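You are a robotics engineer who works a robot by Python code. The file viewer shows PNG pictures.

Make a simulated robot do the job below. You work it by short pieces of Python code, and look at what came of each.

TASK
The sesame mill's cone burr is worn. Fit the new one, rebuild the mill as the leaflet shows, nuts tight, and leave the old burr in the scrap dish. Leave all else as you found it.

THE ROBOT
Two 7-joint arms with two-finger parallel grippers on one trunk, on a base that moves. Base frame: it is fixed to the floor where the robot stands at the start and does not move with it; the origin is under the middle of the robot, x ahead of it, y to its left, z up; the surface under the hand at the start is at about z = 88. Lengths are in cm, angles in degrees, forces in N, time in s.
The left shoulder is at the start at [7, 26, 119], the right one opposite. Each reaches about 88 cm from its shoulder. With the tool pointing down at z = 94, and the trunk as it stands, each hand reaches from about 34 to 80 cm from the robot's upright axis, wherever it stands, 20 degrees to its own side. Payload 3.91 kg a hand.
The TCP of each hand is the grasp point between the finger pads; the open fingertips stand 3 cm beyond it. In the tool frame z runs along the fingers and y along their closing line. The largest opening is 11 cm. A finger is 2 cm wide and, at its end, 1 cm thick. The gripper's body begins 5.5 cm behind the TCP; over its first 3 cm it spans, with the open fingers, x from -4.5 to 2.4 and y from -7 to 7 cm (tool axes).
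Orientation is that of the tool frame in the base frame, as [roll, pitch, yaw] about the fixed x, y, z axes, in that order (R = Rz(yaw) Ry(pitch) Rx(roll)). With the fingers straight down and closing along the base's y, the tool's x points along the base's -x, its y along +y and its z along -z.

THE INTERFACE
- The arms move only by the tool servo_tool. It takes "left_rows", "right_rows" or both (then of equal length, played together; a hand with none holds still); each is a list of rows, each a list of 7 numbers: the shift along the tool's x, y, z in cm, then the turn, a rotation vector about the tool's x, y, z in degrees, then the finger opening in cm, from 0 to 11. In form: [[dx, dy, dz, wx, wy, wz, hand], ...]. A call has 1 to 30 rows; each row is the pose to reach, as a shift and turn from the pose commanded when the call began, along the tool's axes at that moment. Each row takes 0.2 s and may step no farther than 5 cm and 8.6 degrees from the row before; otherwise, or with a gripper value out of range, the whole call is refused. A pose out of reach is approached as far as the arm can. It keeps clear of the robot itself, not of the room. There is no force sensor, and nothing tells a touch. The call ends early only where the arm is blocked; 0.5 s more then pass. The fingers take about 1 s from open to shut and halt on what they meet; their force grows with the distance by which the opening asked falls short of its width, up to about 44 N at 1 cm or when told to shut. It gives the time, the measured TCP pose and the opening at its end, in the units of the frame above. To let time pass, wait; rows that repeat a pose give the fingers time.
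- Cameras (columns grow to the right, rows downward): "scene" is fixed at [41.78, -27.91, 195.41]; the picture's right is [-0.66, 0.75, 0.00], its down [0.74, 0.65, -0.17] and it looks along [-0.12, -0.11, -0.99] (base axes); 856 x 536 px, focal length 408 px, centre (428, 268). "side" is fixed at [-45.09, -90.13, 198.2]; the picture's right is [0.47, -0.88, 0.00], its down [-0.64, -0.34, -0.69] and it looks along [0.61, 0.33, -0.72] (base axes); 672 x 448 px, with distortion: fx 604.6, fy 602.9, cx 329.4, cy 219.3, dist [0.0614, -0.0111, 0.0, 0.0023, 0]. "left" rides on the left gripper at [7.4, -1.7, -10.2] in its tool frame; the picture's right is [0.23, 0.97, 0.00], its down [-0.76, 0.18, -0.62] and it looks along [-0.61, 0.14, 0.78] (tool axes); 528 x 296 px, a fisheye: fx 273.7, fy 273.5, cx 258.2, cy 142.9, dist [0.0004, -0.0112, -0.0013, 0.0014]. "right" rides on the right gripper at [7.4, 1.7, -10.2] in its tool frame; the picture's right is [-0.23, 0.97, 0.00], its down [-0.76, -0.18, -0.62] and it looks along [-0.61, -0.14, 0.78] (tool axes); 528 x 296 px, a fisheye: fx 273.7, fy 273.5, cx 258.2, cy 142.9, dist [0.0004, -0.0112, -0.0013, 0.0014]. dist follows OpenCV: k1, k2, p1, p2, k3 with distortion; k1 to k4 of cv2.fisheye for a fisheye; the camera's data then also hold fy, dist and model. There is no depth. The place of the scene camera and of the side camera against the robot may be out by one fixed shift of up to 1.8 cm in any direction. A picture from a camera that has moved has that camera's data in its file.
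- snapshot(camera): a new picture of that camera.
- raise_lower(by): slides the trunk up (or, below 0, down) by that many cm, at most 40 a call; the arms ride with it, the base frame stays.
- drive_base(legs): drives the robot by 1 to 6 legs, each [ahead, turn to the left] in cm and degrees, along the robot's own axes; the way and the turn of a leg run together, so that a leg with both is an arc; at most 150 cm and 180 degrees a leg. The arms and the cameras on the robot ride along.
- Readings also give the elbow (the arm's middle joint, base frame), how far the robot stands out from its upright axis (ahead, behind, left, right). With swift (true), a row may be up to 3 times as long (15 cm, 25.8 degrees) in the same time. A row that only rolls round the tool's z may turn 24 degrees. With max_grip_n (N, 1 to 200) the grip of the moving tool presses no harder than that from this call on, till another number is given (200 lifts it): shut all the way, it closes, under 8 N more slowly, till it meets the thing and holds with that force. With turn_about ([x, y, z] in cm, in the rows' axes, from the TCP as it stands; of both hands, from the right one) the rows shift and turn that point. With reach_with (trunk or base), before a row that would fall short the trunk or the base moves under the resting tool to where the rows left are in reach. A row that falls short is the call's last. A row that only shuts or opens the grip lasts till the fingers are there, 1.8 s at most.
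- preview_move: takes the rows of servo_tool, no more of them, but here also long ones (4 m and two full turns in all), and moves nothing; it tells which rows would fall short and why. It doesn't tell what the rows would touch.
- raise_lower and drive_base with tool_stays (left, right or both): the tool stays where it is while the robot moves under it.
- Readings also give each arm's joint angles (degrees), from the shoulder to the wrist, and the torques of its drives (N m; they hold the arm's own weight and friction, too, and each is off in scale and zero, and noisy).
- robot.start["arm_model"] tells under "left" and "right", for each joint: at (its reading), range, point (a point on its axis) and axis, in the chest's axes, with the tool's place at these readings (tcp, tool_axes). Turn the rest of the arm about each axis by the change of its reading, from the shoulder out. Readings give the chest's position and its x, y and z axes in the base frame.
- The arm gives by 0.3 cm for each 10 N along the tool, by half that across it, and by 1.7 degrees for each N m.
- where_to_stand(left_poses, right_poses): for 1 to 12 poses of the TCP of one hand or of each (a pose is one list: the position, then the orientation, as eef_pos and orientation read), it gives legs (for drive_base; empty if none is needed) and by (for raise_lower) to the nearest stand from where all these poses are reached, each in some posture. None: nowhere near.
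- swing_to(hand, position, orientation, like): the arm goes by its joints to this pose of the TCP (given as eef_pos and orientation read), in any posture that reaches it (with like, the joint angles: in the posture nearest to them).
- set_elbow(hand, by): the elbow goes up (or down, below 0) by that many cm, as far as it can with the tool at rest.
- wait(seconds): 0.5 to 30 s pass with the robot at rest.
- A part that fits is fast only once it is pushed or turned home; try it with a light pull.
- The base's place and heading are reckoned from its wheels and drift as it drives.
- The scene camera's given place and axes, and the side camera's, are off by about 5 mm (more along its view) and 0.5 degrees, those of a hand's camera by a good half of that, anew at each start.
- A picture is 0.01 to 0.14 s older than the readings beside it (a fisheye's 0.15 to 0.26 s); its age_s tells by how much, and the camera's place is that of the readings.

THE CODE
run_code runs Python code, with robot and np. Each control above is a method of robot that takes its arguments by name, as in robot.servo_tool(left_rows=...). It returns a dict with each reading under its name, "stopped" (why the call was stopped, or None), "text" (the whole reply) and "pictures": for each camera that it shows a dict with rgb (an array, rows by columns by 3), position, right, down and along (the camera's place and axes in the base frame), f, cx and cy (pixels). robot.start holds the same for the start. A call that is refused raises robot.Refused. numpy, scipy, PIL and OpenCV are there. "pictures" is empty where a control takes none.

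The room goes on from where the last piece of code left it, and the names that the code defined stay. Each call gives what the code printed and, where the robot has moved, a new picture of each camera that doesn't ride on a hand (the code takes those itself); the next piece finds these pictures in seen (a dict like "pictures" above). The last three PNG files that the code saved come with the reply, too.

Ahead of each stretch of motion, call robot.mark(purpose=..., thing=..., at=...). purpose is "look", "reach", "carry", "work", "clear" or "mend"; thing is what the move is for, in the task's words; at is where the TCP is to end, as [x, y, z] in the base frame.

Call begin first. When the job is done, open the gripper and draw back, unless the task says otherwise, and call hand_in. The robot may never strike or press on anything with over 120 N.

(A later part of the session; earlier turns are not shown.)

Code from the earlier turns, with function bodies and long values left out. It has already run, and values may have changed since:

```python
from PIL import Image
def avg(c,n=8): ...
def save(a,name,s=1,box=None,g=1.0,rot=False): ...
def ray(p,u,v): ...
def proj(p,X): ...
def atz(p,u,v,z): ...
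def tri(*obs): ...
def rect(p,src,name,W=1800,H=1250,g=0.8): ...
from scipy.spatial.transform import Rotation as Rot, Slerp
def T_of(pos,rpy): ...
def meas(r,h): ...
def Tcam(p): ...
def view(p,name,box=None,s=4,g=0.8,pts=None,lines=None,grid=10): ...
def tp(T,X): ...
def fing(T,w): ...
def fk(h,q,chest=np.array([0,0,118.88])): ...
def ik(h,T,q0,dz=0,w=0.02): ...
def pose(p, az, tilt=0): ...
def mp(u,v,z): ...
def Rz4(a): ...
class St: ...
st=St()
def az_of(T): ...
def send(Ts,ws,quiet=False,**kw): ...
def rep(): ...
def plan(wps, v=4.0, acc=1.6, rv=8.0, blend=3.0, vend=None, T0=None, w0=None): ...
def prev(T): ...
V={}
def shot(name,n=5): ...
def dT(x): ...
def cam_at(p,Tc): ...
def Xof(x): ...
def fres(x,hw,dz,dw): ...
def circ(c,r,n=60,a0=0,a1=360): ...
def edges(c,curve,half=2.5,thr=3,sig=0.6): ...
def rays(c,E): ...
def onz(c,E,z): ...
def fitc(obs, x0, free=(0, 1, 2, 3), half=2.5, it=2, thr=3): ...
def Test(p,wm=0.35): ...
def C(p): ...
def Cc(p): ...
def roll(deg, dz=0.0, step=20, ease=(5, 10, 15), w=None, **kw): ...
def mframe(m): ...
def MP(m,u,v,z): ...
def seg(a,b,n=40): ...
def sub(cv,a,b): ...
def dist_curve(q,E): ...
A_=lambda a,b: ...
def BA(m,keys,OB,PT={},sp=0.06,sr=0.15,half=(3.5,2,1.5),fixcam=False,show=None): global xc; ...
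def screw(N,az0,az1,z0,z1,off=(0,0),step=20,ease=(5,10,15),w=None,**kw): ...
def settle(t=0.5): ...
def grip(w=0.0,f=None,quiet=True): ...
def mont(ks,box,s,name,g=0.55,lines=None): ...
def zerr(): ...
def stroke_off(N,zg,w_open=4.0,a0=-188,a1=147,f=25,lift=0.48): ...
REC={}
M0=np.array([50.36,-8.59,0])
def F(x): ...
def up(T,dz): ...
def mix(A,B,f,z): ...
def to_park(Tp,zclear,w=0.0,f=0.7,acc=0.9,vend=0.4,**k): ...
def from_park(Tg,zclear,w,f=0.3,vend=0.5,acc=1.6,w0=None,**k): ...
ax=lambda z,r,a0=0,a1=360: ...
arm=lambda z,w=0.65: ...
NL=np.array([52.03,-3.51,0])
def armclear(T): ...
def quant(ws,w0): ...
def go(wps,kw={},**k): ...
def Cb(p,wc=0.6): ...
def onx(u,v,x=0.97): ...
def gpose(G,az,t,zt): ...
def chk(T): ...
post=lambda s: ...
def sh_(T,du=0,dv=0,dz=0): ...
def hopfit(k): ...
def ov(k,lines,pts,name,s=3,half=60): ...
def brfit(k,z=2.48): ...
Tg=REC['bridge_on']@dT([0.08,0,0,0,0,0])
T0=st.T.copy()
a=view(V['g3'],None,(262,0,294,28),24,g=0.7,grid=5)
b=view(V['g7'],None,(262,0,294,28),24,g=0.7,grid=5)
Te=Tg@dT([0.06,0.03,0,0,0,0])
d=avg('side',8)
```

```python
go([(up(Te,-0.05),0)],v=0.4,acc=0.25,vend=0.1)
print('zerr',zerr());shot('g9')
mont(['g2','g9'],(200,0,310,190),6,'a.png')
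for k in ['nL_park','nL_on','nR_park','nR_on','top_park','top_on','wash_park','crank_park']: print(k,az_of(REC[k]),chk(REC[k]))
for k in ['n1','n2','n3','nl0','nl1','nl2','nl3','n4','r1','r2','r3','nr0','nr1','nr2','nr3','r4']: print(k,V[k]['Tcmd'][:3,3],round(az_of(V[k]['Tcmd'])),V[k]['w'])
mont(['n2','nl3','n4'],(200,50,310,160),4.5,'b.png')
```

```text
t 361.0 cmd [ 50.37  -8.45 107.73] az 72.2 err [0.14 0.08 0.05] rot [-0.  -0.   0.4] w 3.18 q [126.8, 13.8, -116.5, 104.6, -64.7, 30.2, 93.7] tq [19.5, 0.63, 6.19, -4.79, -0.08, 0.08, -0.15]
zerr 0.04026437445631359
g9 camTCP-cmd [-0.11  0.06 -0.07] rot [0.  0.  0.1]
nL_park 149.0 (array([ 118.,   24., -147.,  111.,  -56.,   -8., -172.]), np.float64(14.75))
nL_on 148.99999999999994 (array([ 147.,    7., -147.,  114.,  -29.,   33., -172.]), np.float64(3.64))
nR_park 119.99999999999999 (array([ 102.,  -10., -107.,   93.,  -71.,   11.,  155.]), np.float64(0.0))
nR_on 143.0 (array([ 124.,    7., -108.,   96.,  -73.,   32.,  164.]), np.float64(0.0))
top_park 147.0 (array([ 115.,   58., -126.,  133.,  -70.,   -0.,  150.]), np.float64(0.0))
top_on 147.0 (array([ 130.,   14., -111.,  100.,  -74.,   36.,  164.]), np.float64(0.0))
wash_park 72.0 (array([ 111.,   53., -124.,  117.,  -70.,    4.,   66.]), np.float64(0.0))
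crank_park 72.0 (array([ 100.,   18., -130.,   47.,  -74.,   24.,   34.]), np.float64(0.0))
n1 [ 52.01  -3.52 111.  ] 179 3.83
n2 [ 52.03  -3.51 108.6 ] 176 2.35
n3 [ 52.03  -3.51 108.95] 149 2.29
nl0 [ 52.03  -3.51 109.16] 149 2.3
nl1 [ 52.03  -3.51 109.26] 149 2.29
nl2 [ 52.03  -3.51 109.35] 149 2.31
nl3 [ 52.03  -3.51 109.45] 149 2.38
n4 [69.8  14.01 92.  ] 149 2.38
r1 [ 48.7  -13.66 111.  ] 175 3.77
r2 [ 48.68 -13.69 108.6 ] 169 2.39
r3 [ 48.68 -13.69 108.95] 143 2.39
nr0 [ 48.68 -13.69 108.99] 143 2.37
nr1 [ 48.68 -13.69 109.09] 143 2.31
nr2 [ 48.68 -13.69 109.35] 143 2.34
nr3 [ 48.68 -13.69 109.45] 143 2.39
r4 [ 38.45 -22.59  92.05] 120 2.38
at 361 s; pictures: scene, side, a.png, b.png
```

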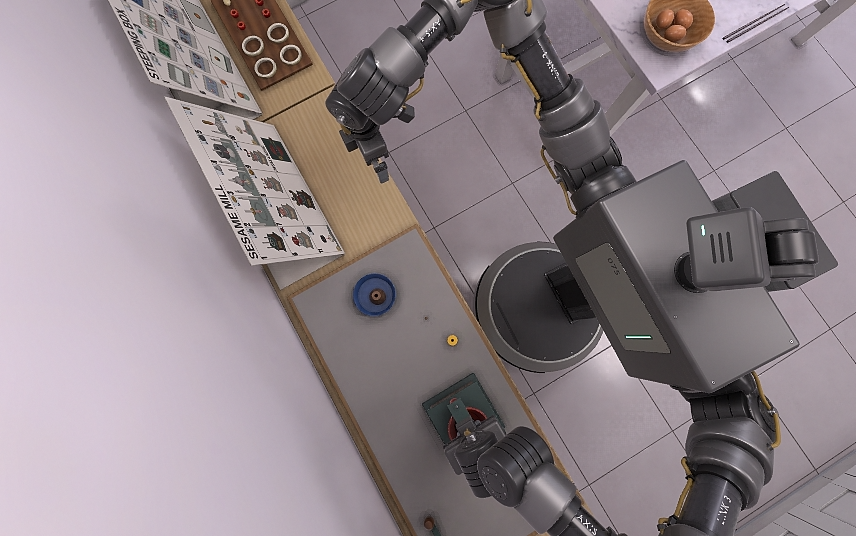

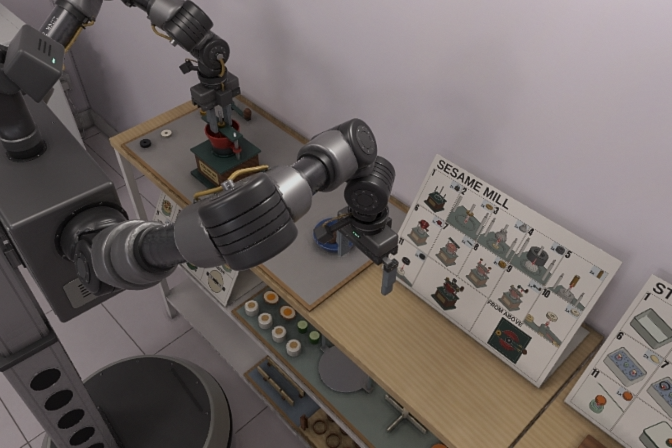

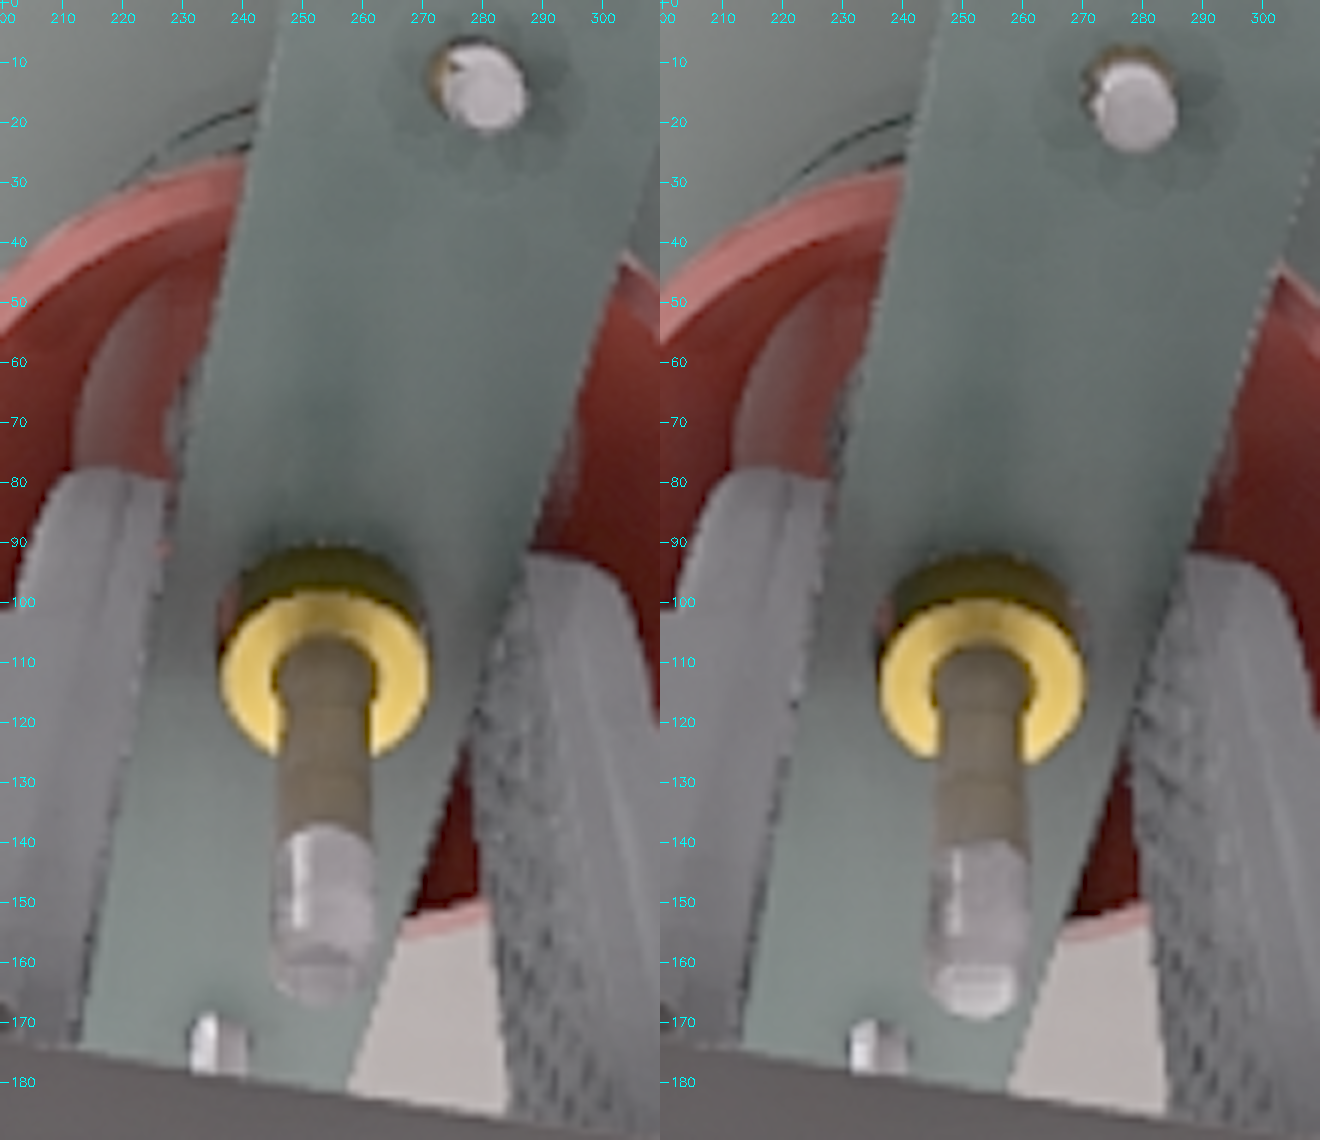

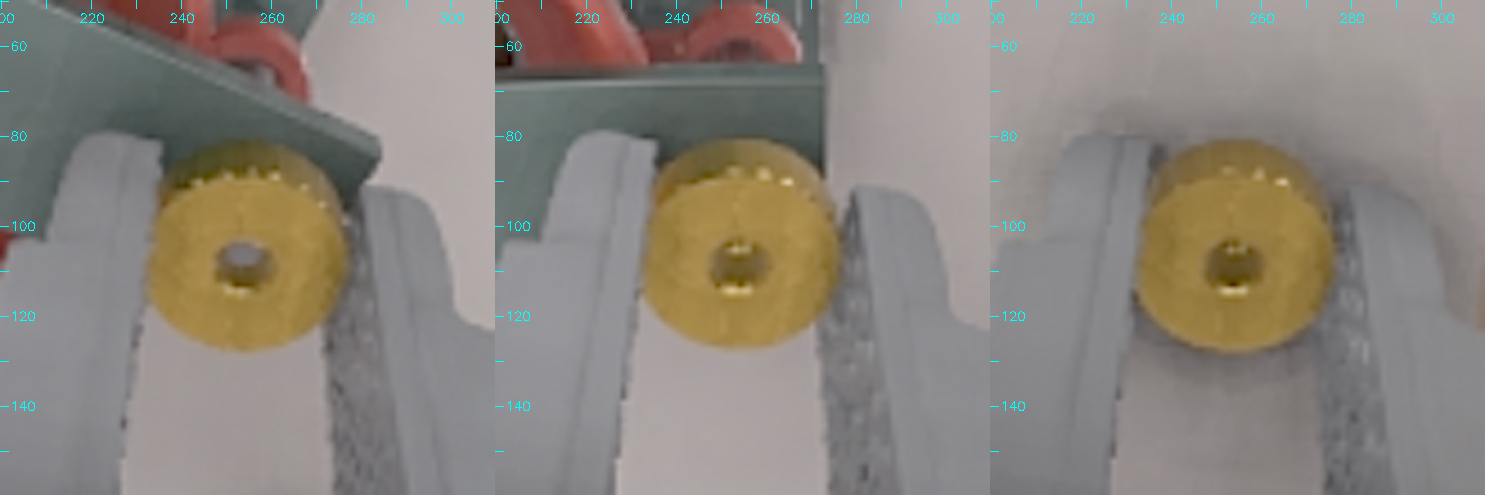

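```python
T0=st.T.copy();A=up(T0,7)
robot.mark(purpose='clear',thing='bridge',at=[float(x) for x in A[:3,3]])
grip(4.2)
shot('g10')
Tp=REC['nL_park']
robot.mark(purpose='reach',thing='brass nut (left)',at=[float(x) for x in Tp[:3,3]])
go([(A,4.2),(mix(A,Tp,0.7,111),4.2),(up(Tp,7),4.2),(Tp,4.2)],blend=2,acc=1.2,vend=0.15)
shot('n5')
def nutfit(k,r=1.24,z=2.1,arcs=None,d=(0,0)):
    c=Cc(V[k]);T=V[k]['Tcmd'];f=lambda x:(np.linalg.inv(T)@np.r_[x[:3],1])[:3];az=az_of(T)
    P=(T@np.array([d[0],d[1],z,1]))[:3]
    a,n,res=fitc([(c,arcs or [(az+95,az+265)])],[*P,r],free=(0,1),half=3)
    print(k,'nut in tool',f(a),res,proj(c,[a[:3]]));return f(a)
for k in ['n2','nl3','n4','n5']: nutfit(k)
mont(['n4','n5'],(200,50,310,160),7,'a.png')
d=avg('side',8);view(d,'c.png',(185,85,275,175),10,g=0.6);
```

```text
g10 camTCP-cmd [-0.09  0.04 -0.09] rot [0.02 0.01 0.1 ]
t 368.0 cmd [69.8  14.01 92.08] az 149.0 err [ 0.01 -0.13  0.  ] rot [-0.1  0.3  0.1] w 4.18 q [107.1, 37.4, -127.9, 78.6, -65.9, 18.5, 122.0] tq [21.22, -3.15, 6.69, -3.25, 0.2, -0.08, -0.13]
n5 camTCP-cmd [ 0.07 -0.06  0.06] rot [-0.12  0.26  0.08]
n2 nut in tool [0.01 0.   2.1 ] 0.007 [[253.98 108.74]]
nl3 nut in tool [ 0.04 -0.01  2.1 ] 0.01 [[253.78 108.26]]
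n4 nut in tool [ 0.   -0.01  2.1 ] 0.01 [[253.76 108.76]]
n5 nut in tool [ 0.07 -0.05  2.1 ] 0.006 [[253.27 107.59]]
at 368 s; pictures: scene, side, a.png, c.png
```

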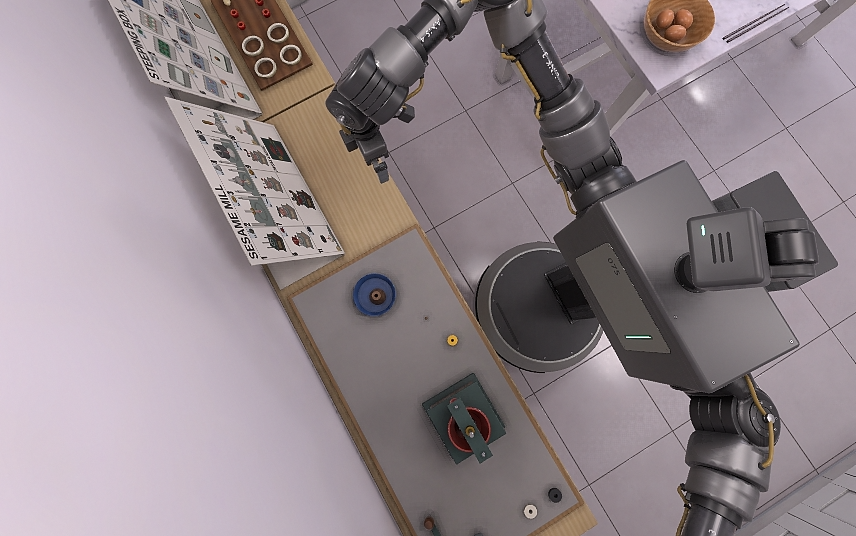

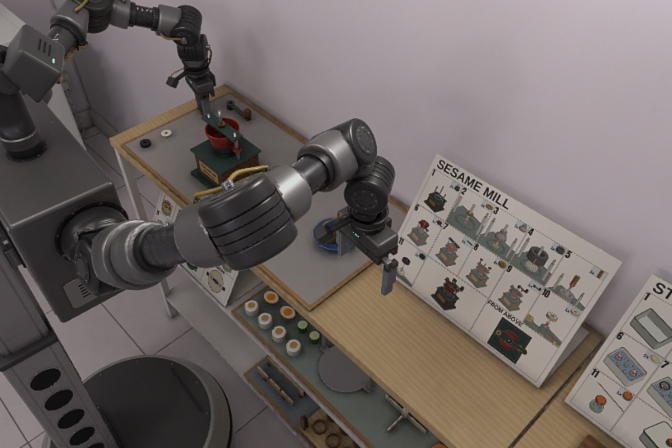

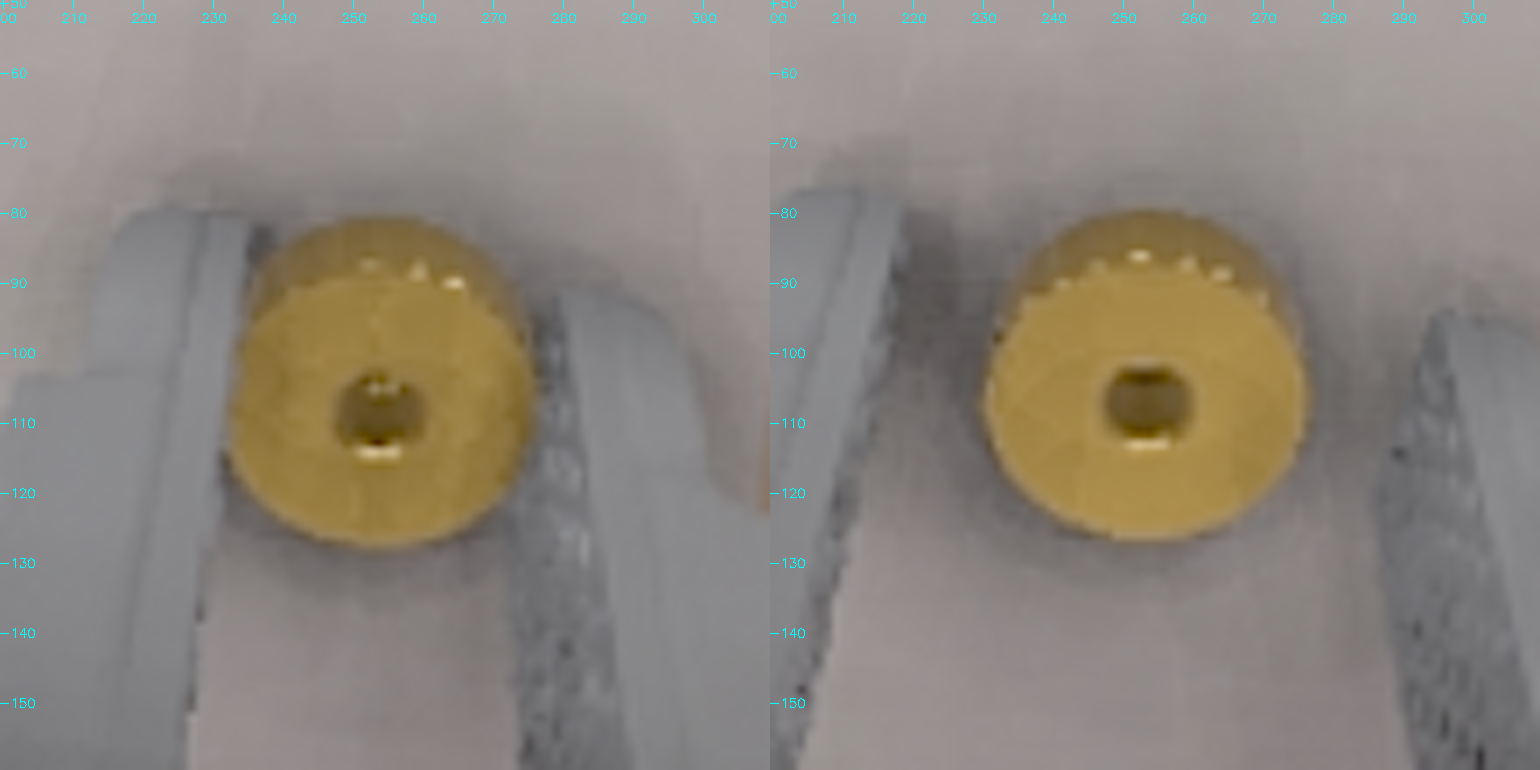

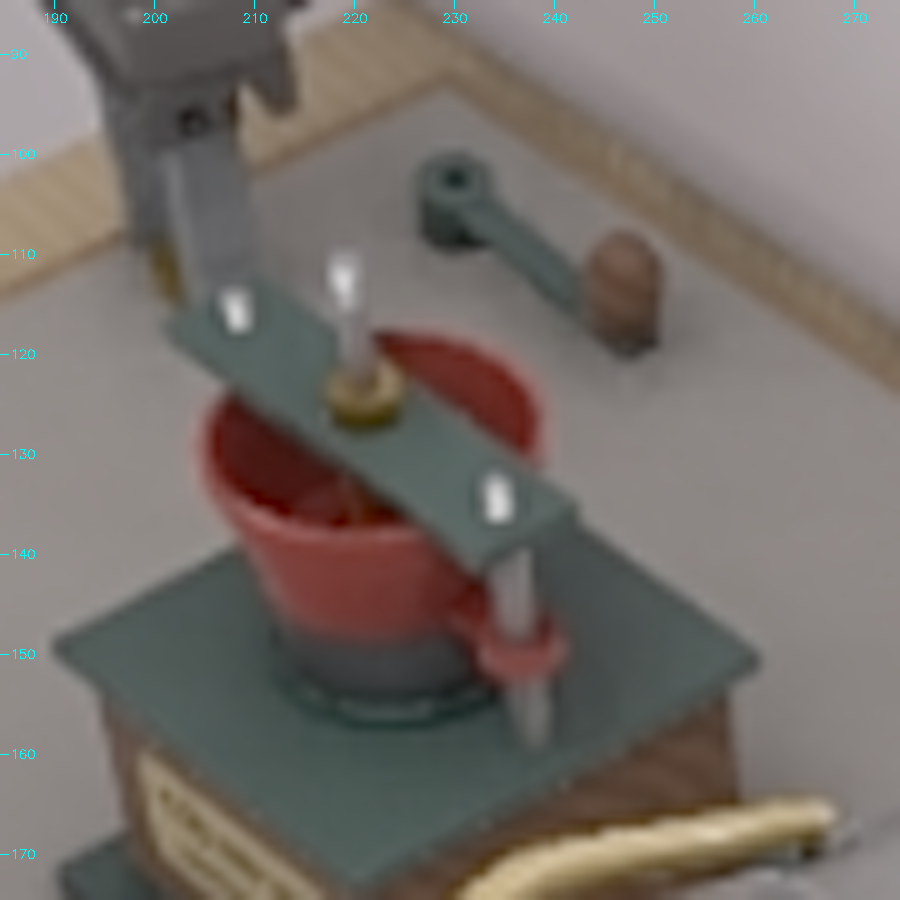

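```python
for i,(T,r) in enumerate(st.log):
    if r['t']<215 and T[2,3]>108 and T[2,3]<113.2 and r['left_gripper_width']<3.0:
        M=meas(r,'left');E=Rot.from_matrix(T[:3,:3].T@M[:3,:3]).as_rotvec(degrees=True)
        print(i,r['t'],T[:3,3],'az %.0f'%az_of(T),'w',r['left_gripper_width'],'rotz %.2f'%E[2],'dz %.2f'%(M[2,3]-T[2,3]),'q7',r['left_joint angles'][6],'tq7',r['left_joint torques'][6])
```

```text
4 10.0 [ 50.44  -8.6  112.1 ] az 176 w 2.81 rotz 0.10 dz -0.09 q7 -165.2 tq7 -0.23
5 12.2 [ 50.44  -8.6  112.15] az -94 w 2.81 rotz -0.10 dz -0.16 q7 -76.1 tq7 -0.07
6 15.7 [ 50.43  -8.66 112.35] az 140 w 2.81 rotz 0.10 dz -0.35 q7 157.7 tq7 -0.13
7 16.2 [ 50.43  -8.66 112.35] az 140 w 2.81 rotz 0.10 dz -0.35 q7 157.7 tq7 -0.17
10 22.4 [ 50.35  -8.62 112.2 ] az 172 w 2.82 rotz 0.30 dz -0.05 q7 -163.5 tq7 -0.15
11 26.4 [ 50.35  -8.62 112.5 ] az 147 w 2.79 rotz 0.00 dz -0.16 q7 164.8 tq7 -0.12
12 26.9 [ 50.35  -8.62 112.5 ] az 147 w 2.79 rotz 0.00 dz -0.16 q7 164.8 tq7 -0.23
13 27.4 [ 50.35  -8.62 112.75] az 147 w 2.79 rotz 0.20 dz -0.41 q7 164.7 tq7 -0.16
17 33.6 [ 50.35  -8.62 112.32] az 172 w 2.89 rotz 0.30 dz -0.08 q7 -163.3 tq7 -0.14
18 37.6 [ 50.35  -8.62 112.8 ] az 147 w 2.88 rotz 0.30 dz -0.35 q7 164.5 tq7 -0.12
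22 43.7 [ 50.35  -8.62 112.44] az 172 w 2.89 rotz 0.20 dz -0.03 q7 -163.2 tq7 -0.14
23 47.7 [ 50.35  -8.62 112.92] az 147 w 2.89 rotz -0.20 dz -0.38 q7 164.8 tq7 -0.12
27 54.0 [ 50.35  -8.62 112.56] az 172 w 2.76 rotz 0.20 dz -0.05 q7 -162.5 tq7 -0.1
28 58.1 [ 50.35  -8.62 113.04] az 147 w 2.76 rotz 0.20 dz -0.13 q7 164.2 tq7 -0.2
35 70.8 [ 50.36  -8.59 111.2 ] az 72 w 2.91 rotz -0.10 dz -0.09 q7 92.6 tq7 -0.08
41 82.8 [ 50.36  -8.59 109.55] az 72 w 2.32 rotz -0.20 dz -0.08 q7 93.0 tq7 -0.14
47 96.5 [ 52.03  -3.51 108.6 ] az 176 w 2.35 rotz -0.10 dz -0.11 q7 -163.3 tq7 -0.16
48 100.7 [ 52.03  -3.51 108.95] az 149 w 2.29 rotz 0.10 dz -0.33 q7 165.4 tq7 -0.14
52 107.5 [ 52.03  -3.51 108.69] az 176 w 2.38 rotz 0.30 dz -0.09 q7 -164.0 tq7 -0.16
53 111.6 [ 52.03  -3.51 109.16] az 149 w 2.3 rotz -0.10 dz -0.27 q7 165.6 tq7 -0.15
57 117.8 [ 52.03  -3.51 108.79] az 176 w 2.35 rotz 0.20 dz -0.11 q7 -163.9 tq7 -0.19
58 121.8 [ 52.03  -3.51 109.26] az 149 w 2.29 rotz 0.10 dz -0.31 q7 165.0 tq7 -0.1
62 128.6 [ 52.03  -3.51 108.88] az 176 w 2.37 rotz -0.10 dz -0.20 q7 -163.4 tq7 -0.19
63 132.6 [ 52.03  -3.51 109.35] az 149 w 2.31 rotz -0.10 dz -0.32 q7 165.3 tq7 -0.14
67 138.6 [ 52.03  -3.51 108.98] az 176 w 2.38 rotz 0.30 dz -0.05 q7 -164.1 tq7 -0.15
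68 142.7 [ 52.03  -3.51 109.45] az 149 w 2.38 rotz 0.00 dz -0.07 q7 164.8 tq7 -0.2
73 156.3 [ 48.68 -13.69 108.6 ] az 169 w 2.39 rotz 0.20 dz -0.19 q7 -158.3 tq7 -0.15
74 160.5 [ 48.68 -13.69 108.95] az 143 w 2.39 rotz 0.30 dz -0.46 q7 164.5 tq7 -0.12
78 166.5 [ 48.68 -13.69 108.69] az 169 w 2.38 rotz 0.10 dz -0.17 q7 -159.1 tq7 -0.21
79 170.5 [ 48.68 -13.69 108.99] az 143 w 2.37 rotz -0.10 dz -0.36 q7 164.9 tq7 -0.08
83 176.6 [ 48.68 -13.69 108.79] az 169 w 2.32 rotz 0.10 dz -0.12 q7 -159.8 tq7 -0.17
84 180.6 [ 48.68 -13.69 109.09] az 143 w 2.31 rotz 0.10 dz -0.23 q7 163.8 tq7 -0.09
88 186.7 [ 48.68 -13.69 108.88] az 169 w 2.36 rotz 0.20 dz -0.16 q7 -159.7 tq7 -0.2
89 190.7 [ 48.68 -13.69 109.35] az 143 w 2.34 rotz -0.20 dz -0.39 q7 164.5 tq7 -0.09
93 197.1 [ 48.68 -13.69 108.98] az 169 w 2.39 rotz 0.30 dz -0.07 q7 -159.1 tq7 -0.12
94 201.2 [ 48.68 -13.69 109.45] az 143 w 2.39 rotz -0.20 dz -0.20 q7 164.6 tq7 -0.2
at 368 s; pictures: none, as the robot has not moved
```

```python
grip(0,30)
shot('n6');o=nutfit('n6')
Tg=pose([NL[0],NL[1],110.2],149)@dT([-o[0],-o[1],0,0,0,0])
robot.mark(purpose='carry',thing='brass nut (left)',at=[float(x) for x in pose([NL[0],NL[1],108.9],149)[:3,3]])
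T0=st.T.copy()
go([(up(T0,10),0),(mix(T0,Tg,0.4,112.5),0),(up(Tg,3.8),0),(Tg,0)],blend=2,acc=1.0,vend=0.12)
shot('n7');nutfit('n7')
mont(['nl3','n7'],(190,30,310,150),6.5,'a.png')
d=avg('side',8);view(d,'c.png',(185,85,275,175),10,g=0.6);
```

```text
n6 camTCP-cmd [-0.09 -0.09  0.11] rot [-0.    0.27  0.16]
n6 nut in tool [-0.01 -0.01  2.1 ] 0.01 [[253.6 108.9]]
t 375.3 cmd [ 52.03  -3.49 110.2 ] az 149.0 err [ 0.03 -0.12 -0.13] rot [-0.1  0.2  0. ] w 2.38 q [129.4, 21.0, -115.8, 106.9, -69.5, 32.0, 164.8] tq [18.3, -0.85, 6.46, -4.67, 0.18, -0.06, -0.14]
n7 camTCP-cmd [-0.05 -0.11  0.04] rot [-0.02  0.13  0.05]
n7 nut in tool [ 0.01 -0.01  2.1 ] 0.008 [[253.72 108.59]]
at 375 s; pictures: scene, side, a.png, c.png
```

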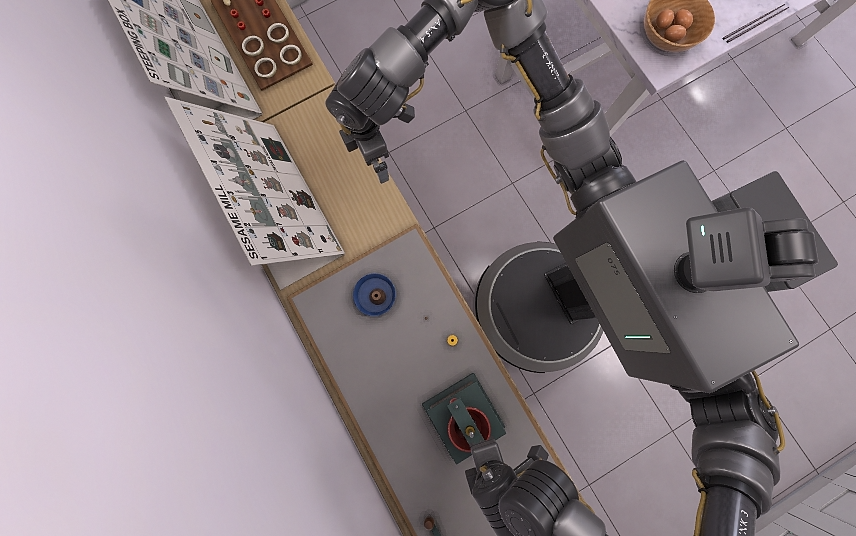

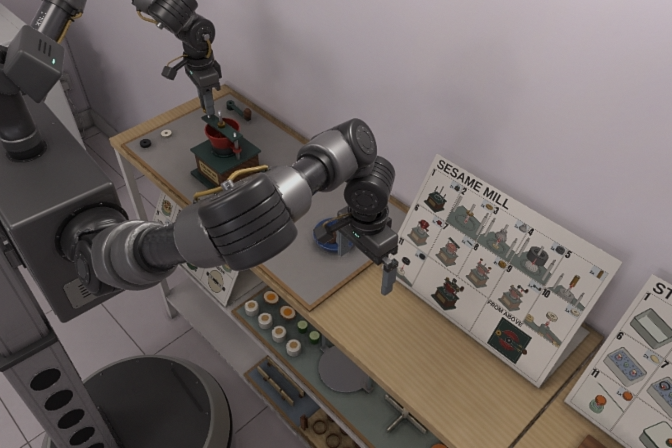

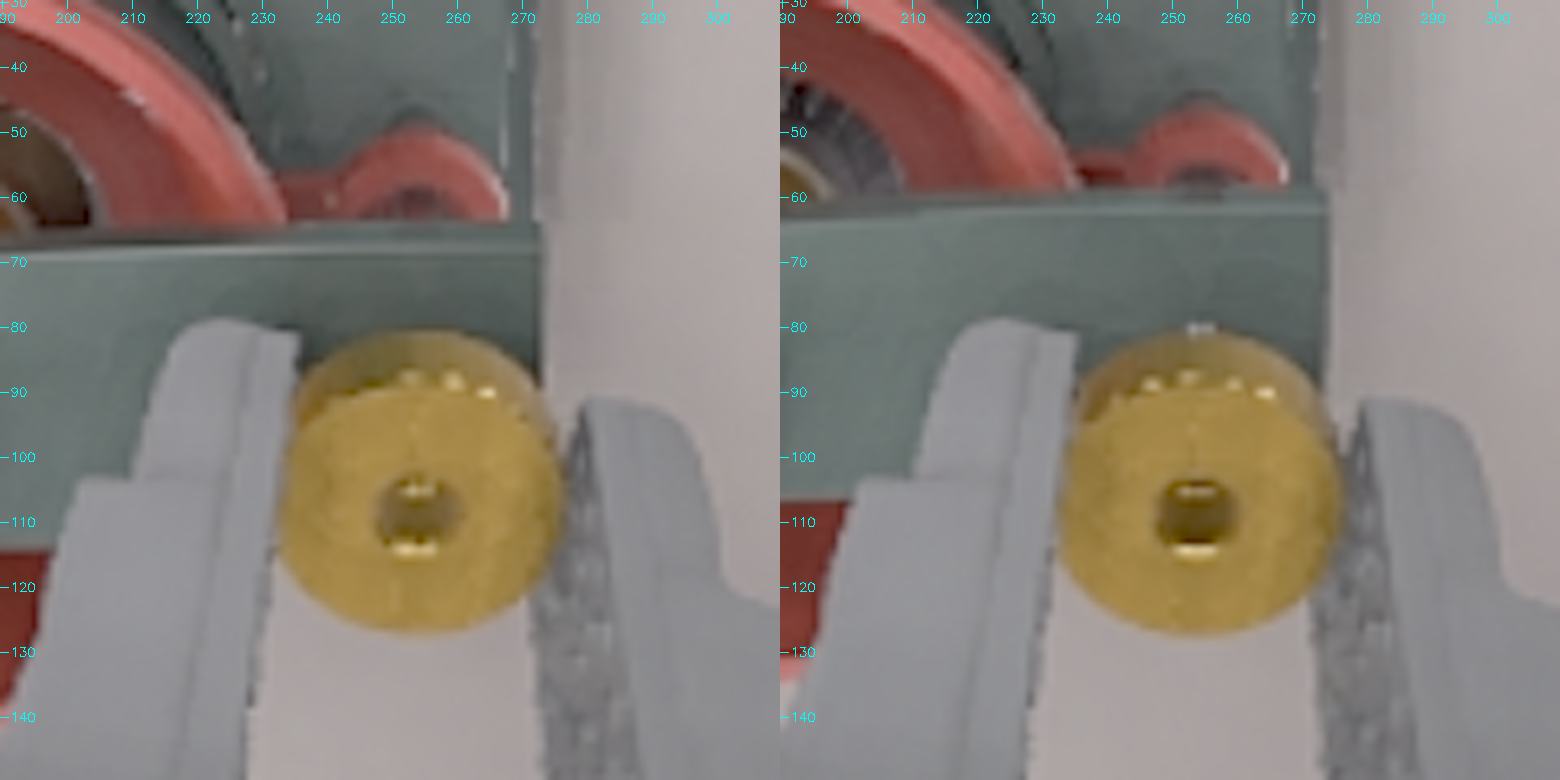

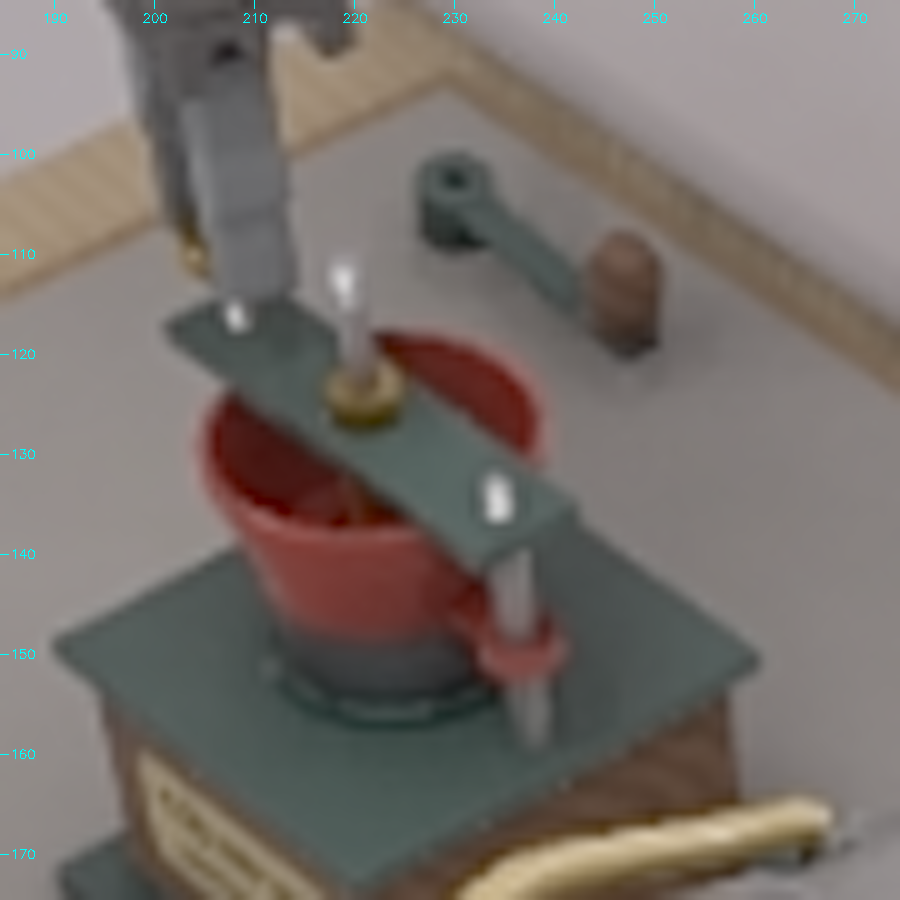

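```python
for k,(u,v) in {'nl3':(273,67.6),'n7':(274.2,62.0)}.items():
    c=Cc(V[k]);print(k,atz(c,u,v,105.35))
    a,n,res=fitc([(c,[(0,360)])],[M0[0],M0[1],109.86,0.3],free=(0,1,3),half=3.5);print(' tip',a,res,proj(c,[a[:3]]))
    a,n,res=fitc([(c,[(100,200)])],[NL[0],NL[1],101.2,1.0],free=(0,1),half=3.5);print(' ear',a,res)
mont(['nl3','n7'],(100,20,310,190),3.8,'a.png')
```

```text
nl3 [ 50.88  -1.98 105.35]
 tip [ 50.43  -8.64 109.86   0.3 ] 0.008 [[144.78 138.95]]
 ear [ 51.79  -3.48 101.2    1.  ] 0.008
n7 [ 50.86  -1.84 105.35]
 tip [ 50.34  -8.47 109.86   0.29] 0.006 [[150.82 127.81]]
 ear [ 51.81  -3.4  101.2    1.  ] 0.003
at 375 s; pictures: a.png
```

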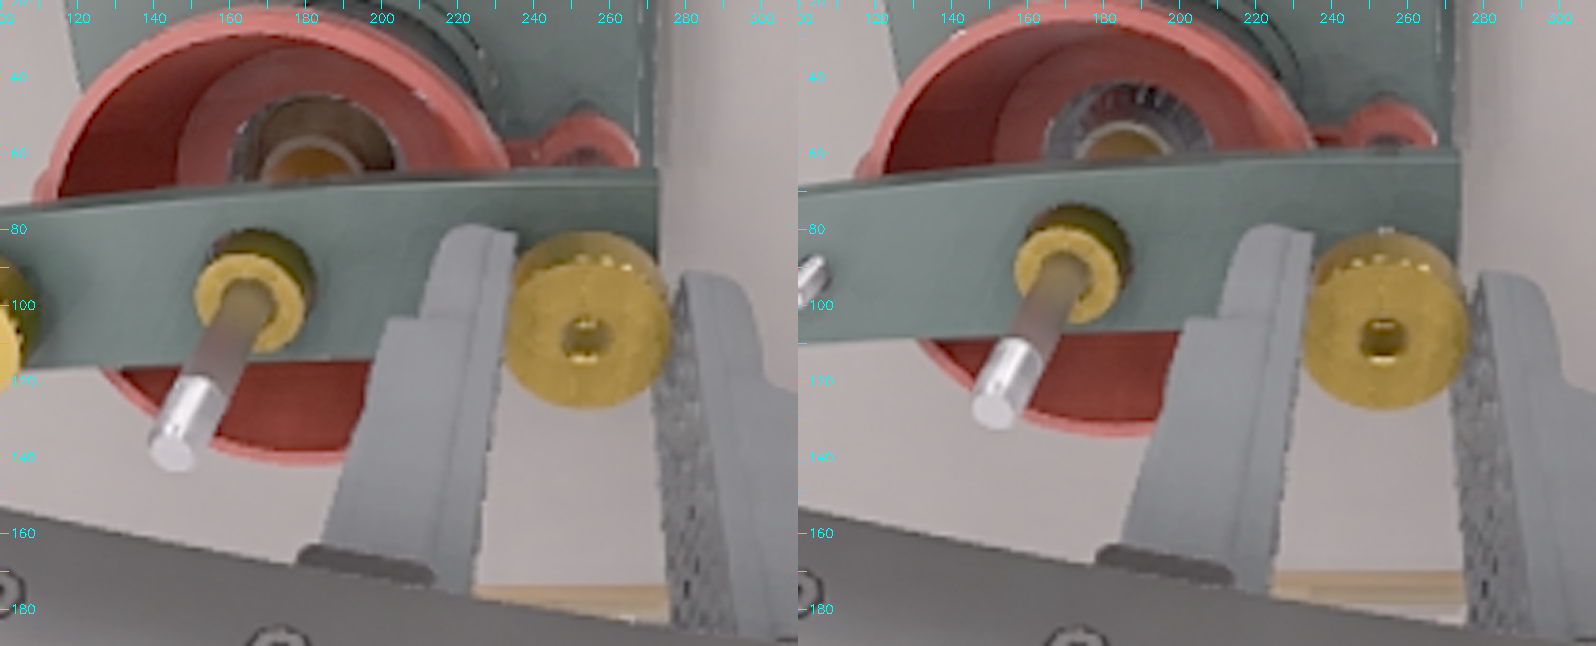

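```python
go([(pose([52.04,-3.45,109.8],149),0),(pose([52.04,-3.46,108.9],149),0)],v=0.35,acc=0.2,vend=0.1,blend=0.15)
print('zerr',zerr());shot('n8');nutfit('n8')
mont(['n3','nl2','n8'],(200,40,310,150),4.8,'a.png')
```

```text
t 376.7 cmd [ 52.04  -3.46 108.9 ] az 149.0 err [-0.1  -0.03  0.09] rot [-0.1  0.2  0.1] w 2.38 q [128.1, 21.2, -115.9, 107.6, -69.1, 30.4, 165.3] tq [17.22, -0.65, 6.2, -4.54, 0.13, -0.22, -0.09]
zerr 0.16657911374353773
n8 camTCP-cmd [-0.12 -0.27  0.14] rot [-0.08  0.07  0.08]
n8 nut in tool [ 0.02 -0.01  2.1 ] 0.008 [[253.69 108.57]]
at 377 s; pictures: scene, side, a.png
```

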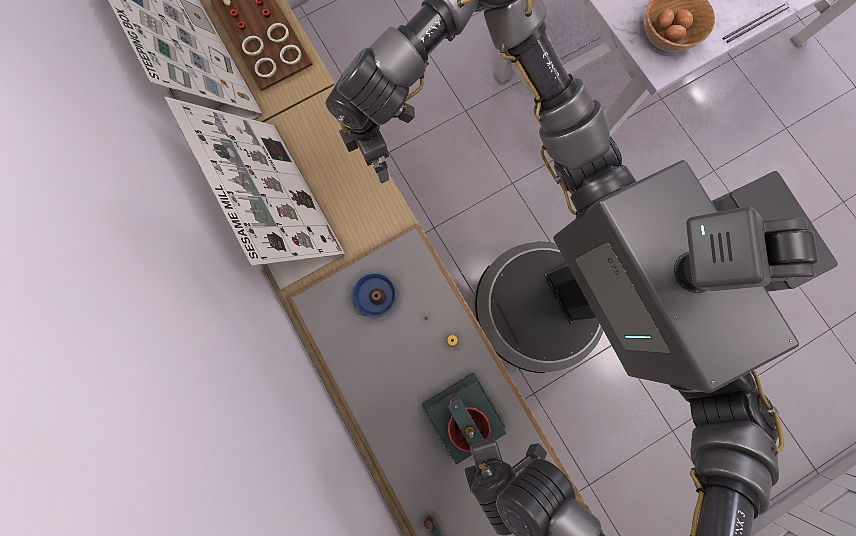

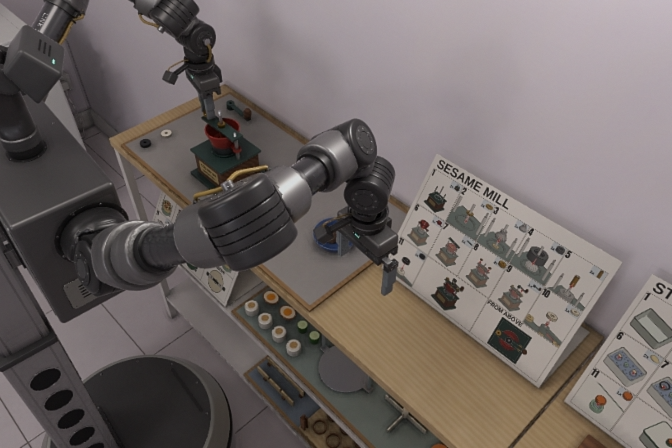

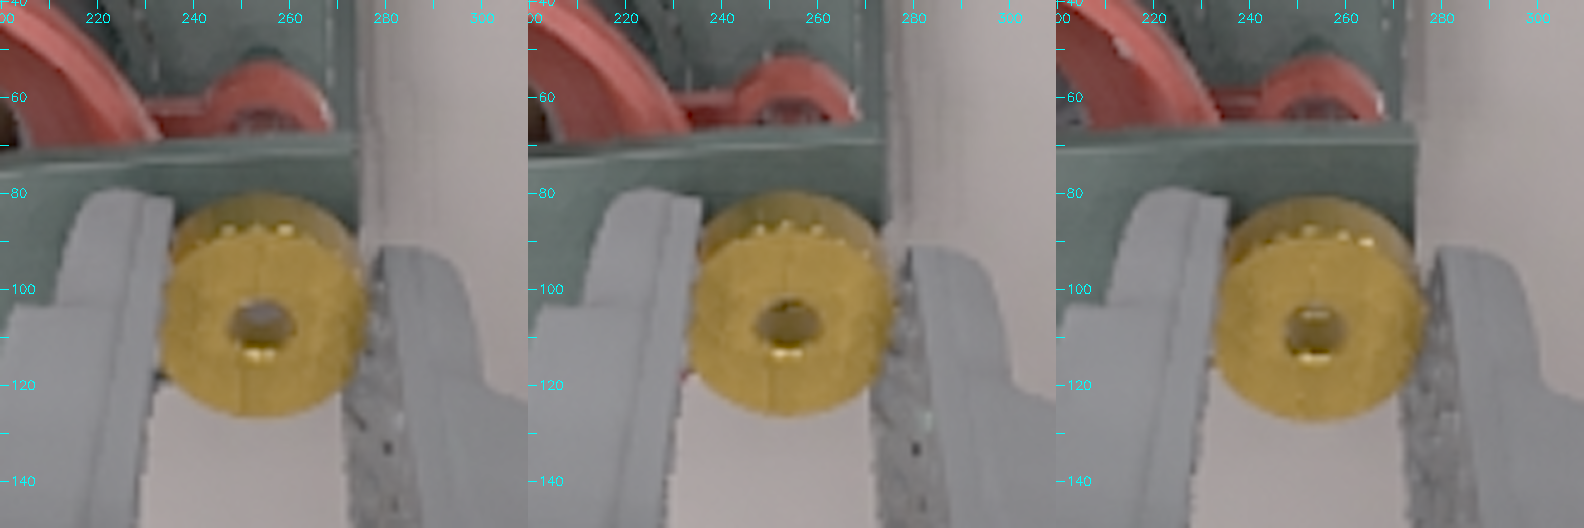

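```python
robot.mark(purpose='work',thing='brass nut (left)',at=[NL[0],NL[1],108.6])
screw(NL,149,-184,108.9,108.85,step=22,ease=(7,14))
print('zerr',zerr());shot('n9');nutfit('n9')
mont(['n2','n9'],(200,40,310,150),6,'a.png')
```

```text
t 380.7 cmd [ 52.03  -3.51 108.85] az 176.0 err [-0.13 -0.02 -0.03] rot [ 0.  -0.1  0.1] w 2.38 q [134.9, 17.6, -128.0, 109.3, -55.4, 33.1, -164.3] tq [17.73, -0.91, 5.38, -4.78, 0.23, 0.17, -0.18]
zerr 0.03437559639985466
n9 camTCP-cmd [-0.02 -0.08 -0.  ] rot [ 0.04 -0.16  0.09]
n9 nut in tool [ 0.03 -0.01  2.1 ] 0.01 [[253.84 108.38]]
at 381 s; pictures: scene, side, a.png
```

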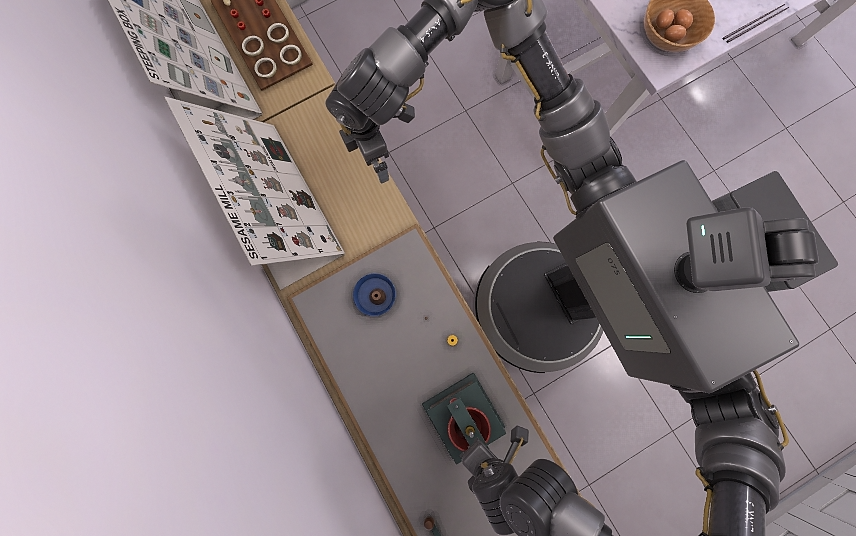

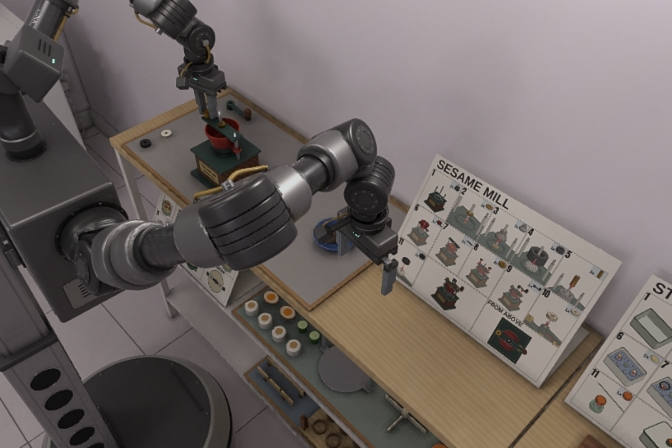

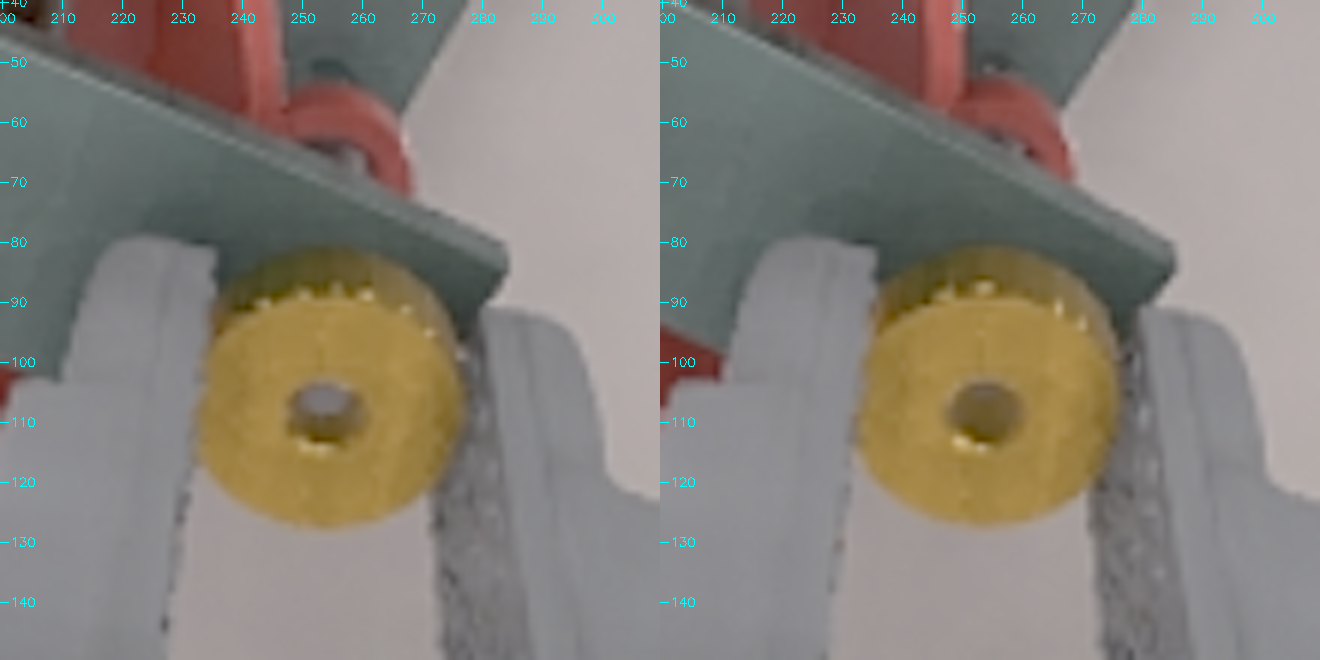

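```python
send([pose([NL[0],NL[1],109.2],-184)]*2,[0,0])
print('zerr',zerr())
```

```text
t 381.2 cmd [ 52.03  -3.51 109.2 ] az 176.0 err [-0.12 -0.02 -0.38] rot [-0.   0.1  0.3] w 2.38 q [135.0, 17.7, -128.0, 109.3, -55.5, 33.3, -164.3] tq [21.08, 1.24, 6.14, -6.93, -0.33, -0.39, -0.17]
zerr -0.28901658490156024
at 381 s; pictures: scene, side
```

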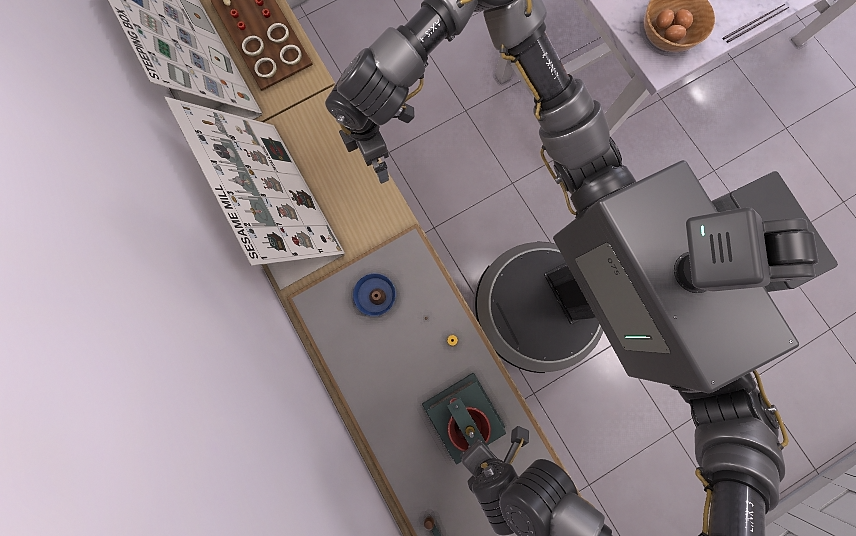

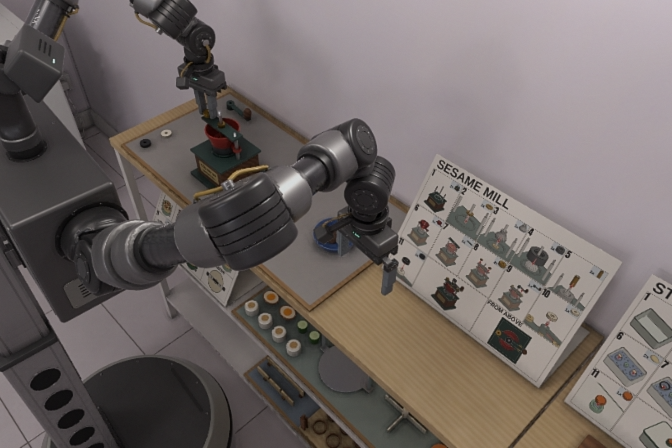

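```python
def tq():
    M=meas(st.r,'left');E=Rot.from_matrix(st.T[:3,:3].T@M[:3,:3]).as_rotvec(degrees=True)
    return st.r['left_joint torques'][6],round(float(E[2]),2)
def rewind(N,zg,a_from,a_to,w_open,f=30):
    send([pose([N[0],N[1],zg],a_from)],[w_open],quiet=True);grip(w_open)
    screw(N,a_from,a_to,zg,zg,step=23.5,ease=(8,16),quiet=True)
    grip(0,f)
def stroke_on(N,zg,a_from,a_hi,a_lo,w_open,pitch,f=30):
    rewind(N,zg,a_from,a_hi,w_open,f)
    screw(N,a_hi,a_lo,zg,zg-pitch*(a_hi-a_lo)/360,step=22,ease=(7,14),quiet=True)
    print('t',st.r['t'],'z',st.T[2,3].round(2),'zerr %.2f'%zerr(),'tq,rot',tq(),'w',st.r['left_gripper_width'],st.r['stopped'])
stroke_on(NL,108.9,-184,149,-184,3.5,0.1);shot('n10')
if abs(tq()[0]+0.14)<0.15:
    stroke_on(NL,108.81,-184,149,-184,3.5,0.1);shot('n11')
mont(['n2','n10','n11'],(200,40,310,150),4.8,'a.png')
```

```text
t 391.7 z 108.81 zerr 0.03 tq,rot (-0.22, 0.1) w 2.3 None
n10 camTCP-cmd [-0.11 -0.09  0.05] rot [ 0.02 -0.3   0.03]
t 402.1 z 108.72 zerr -0.07 tq,rot (-0.15, 0.1) w 2.35 None
n11 camTCP-cmd [ 0.01  0.01 -0.1 ] rot [-0.01 -0.33 -0.02]
at 402 s; pictures: scene, side, a.png
```

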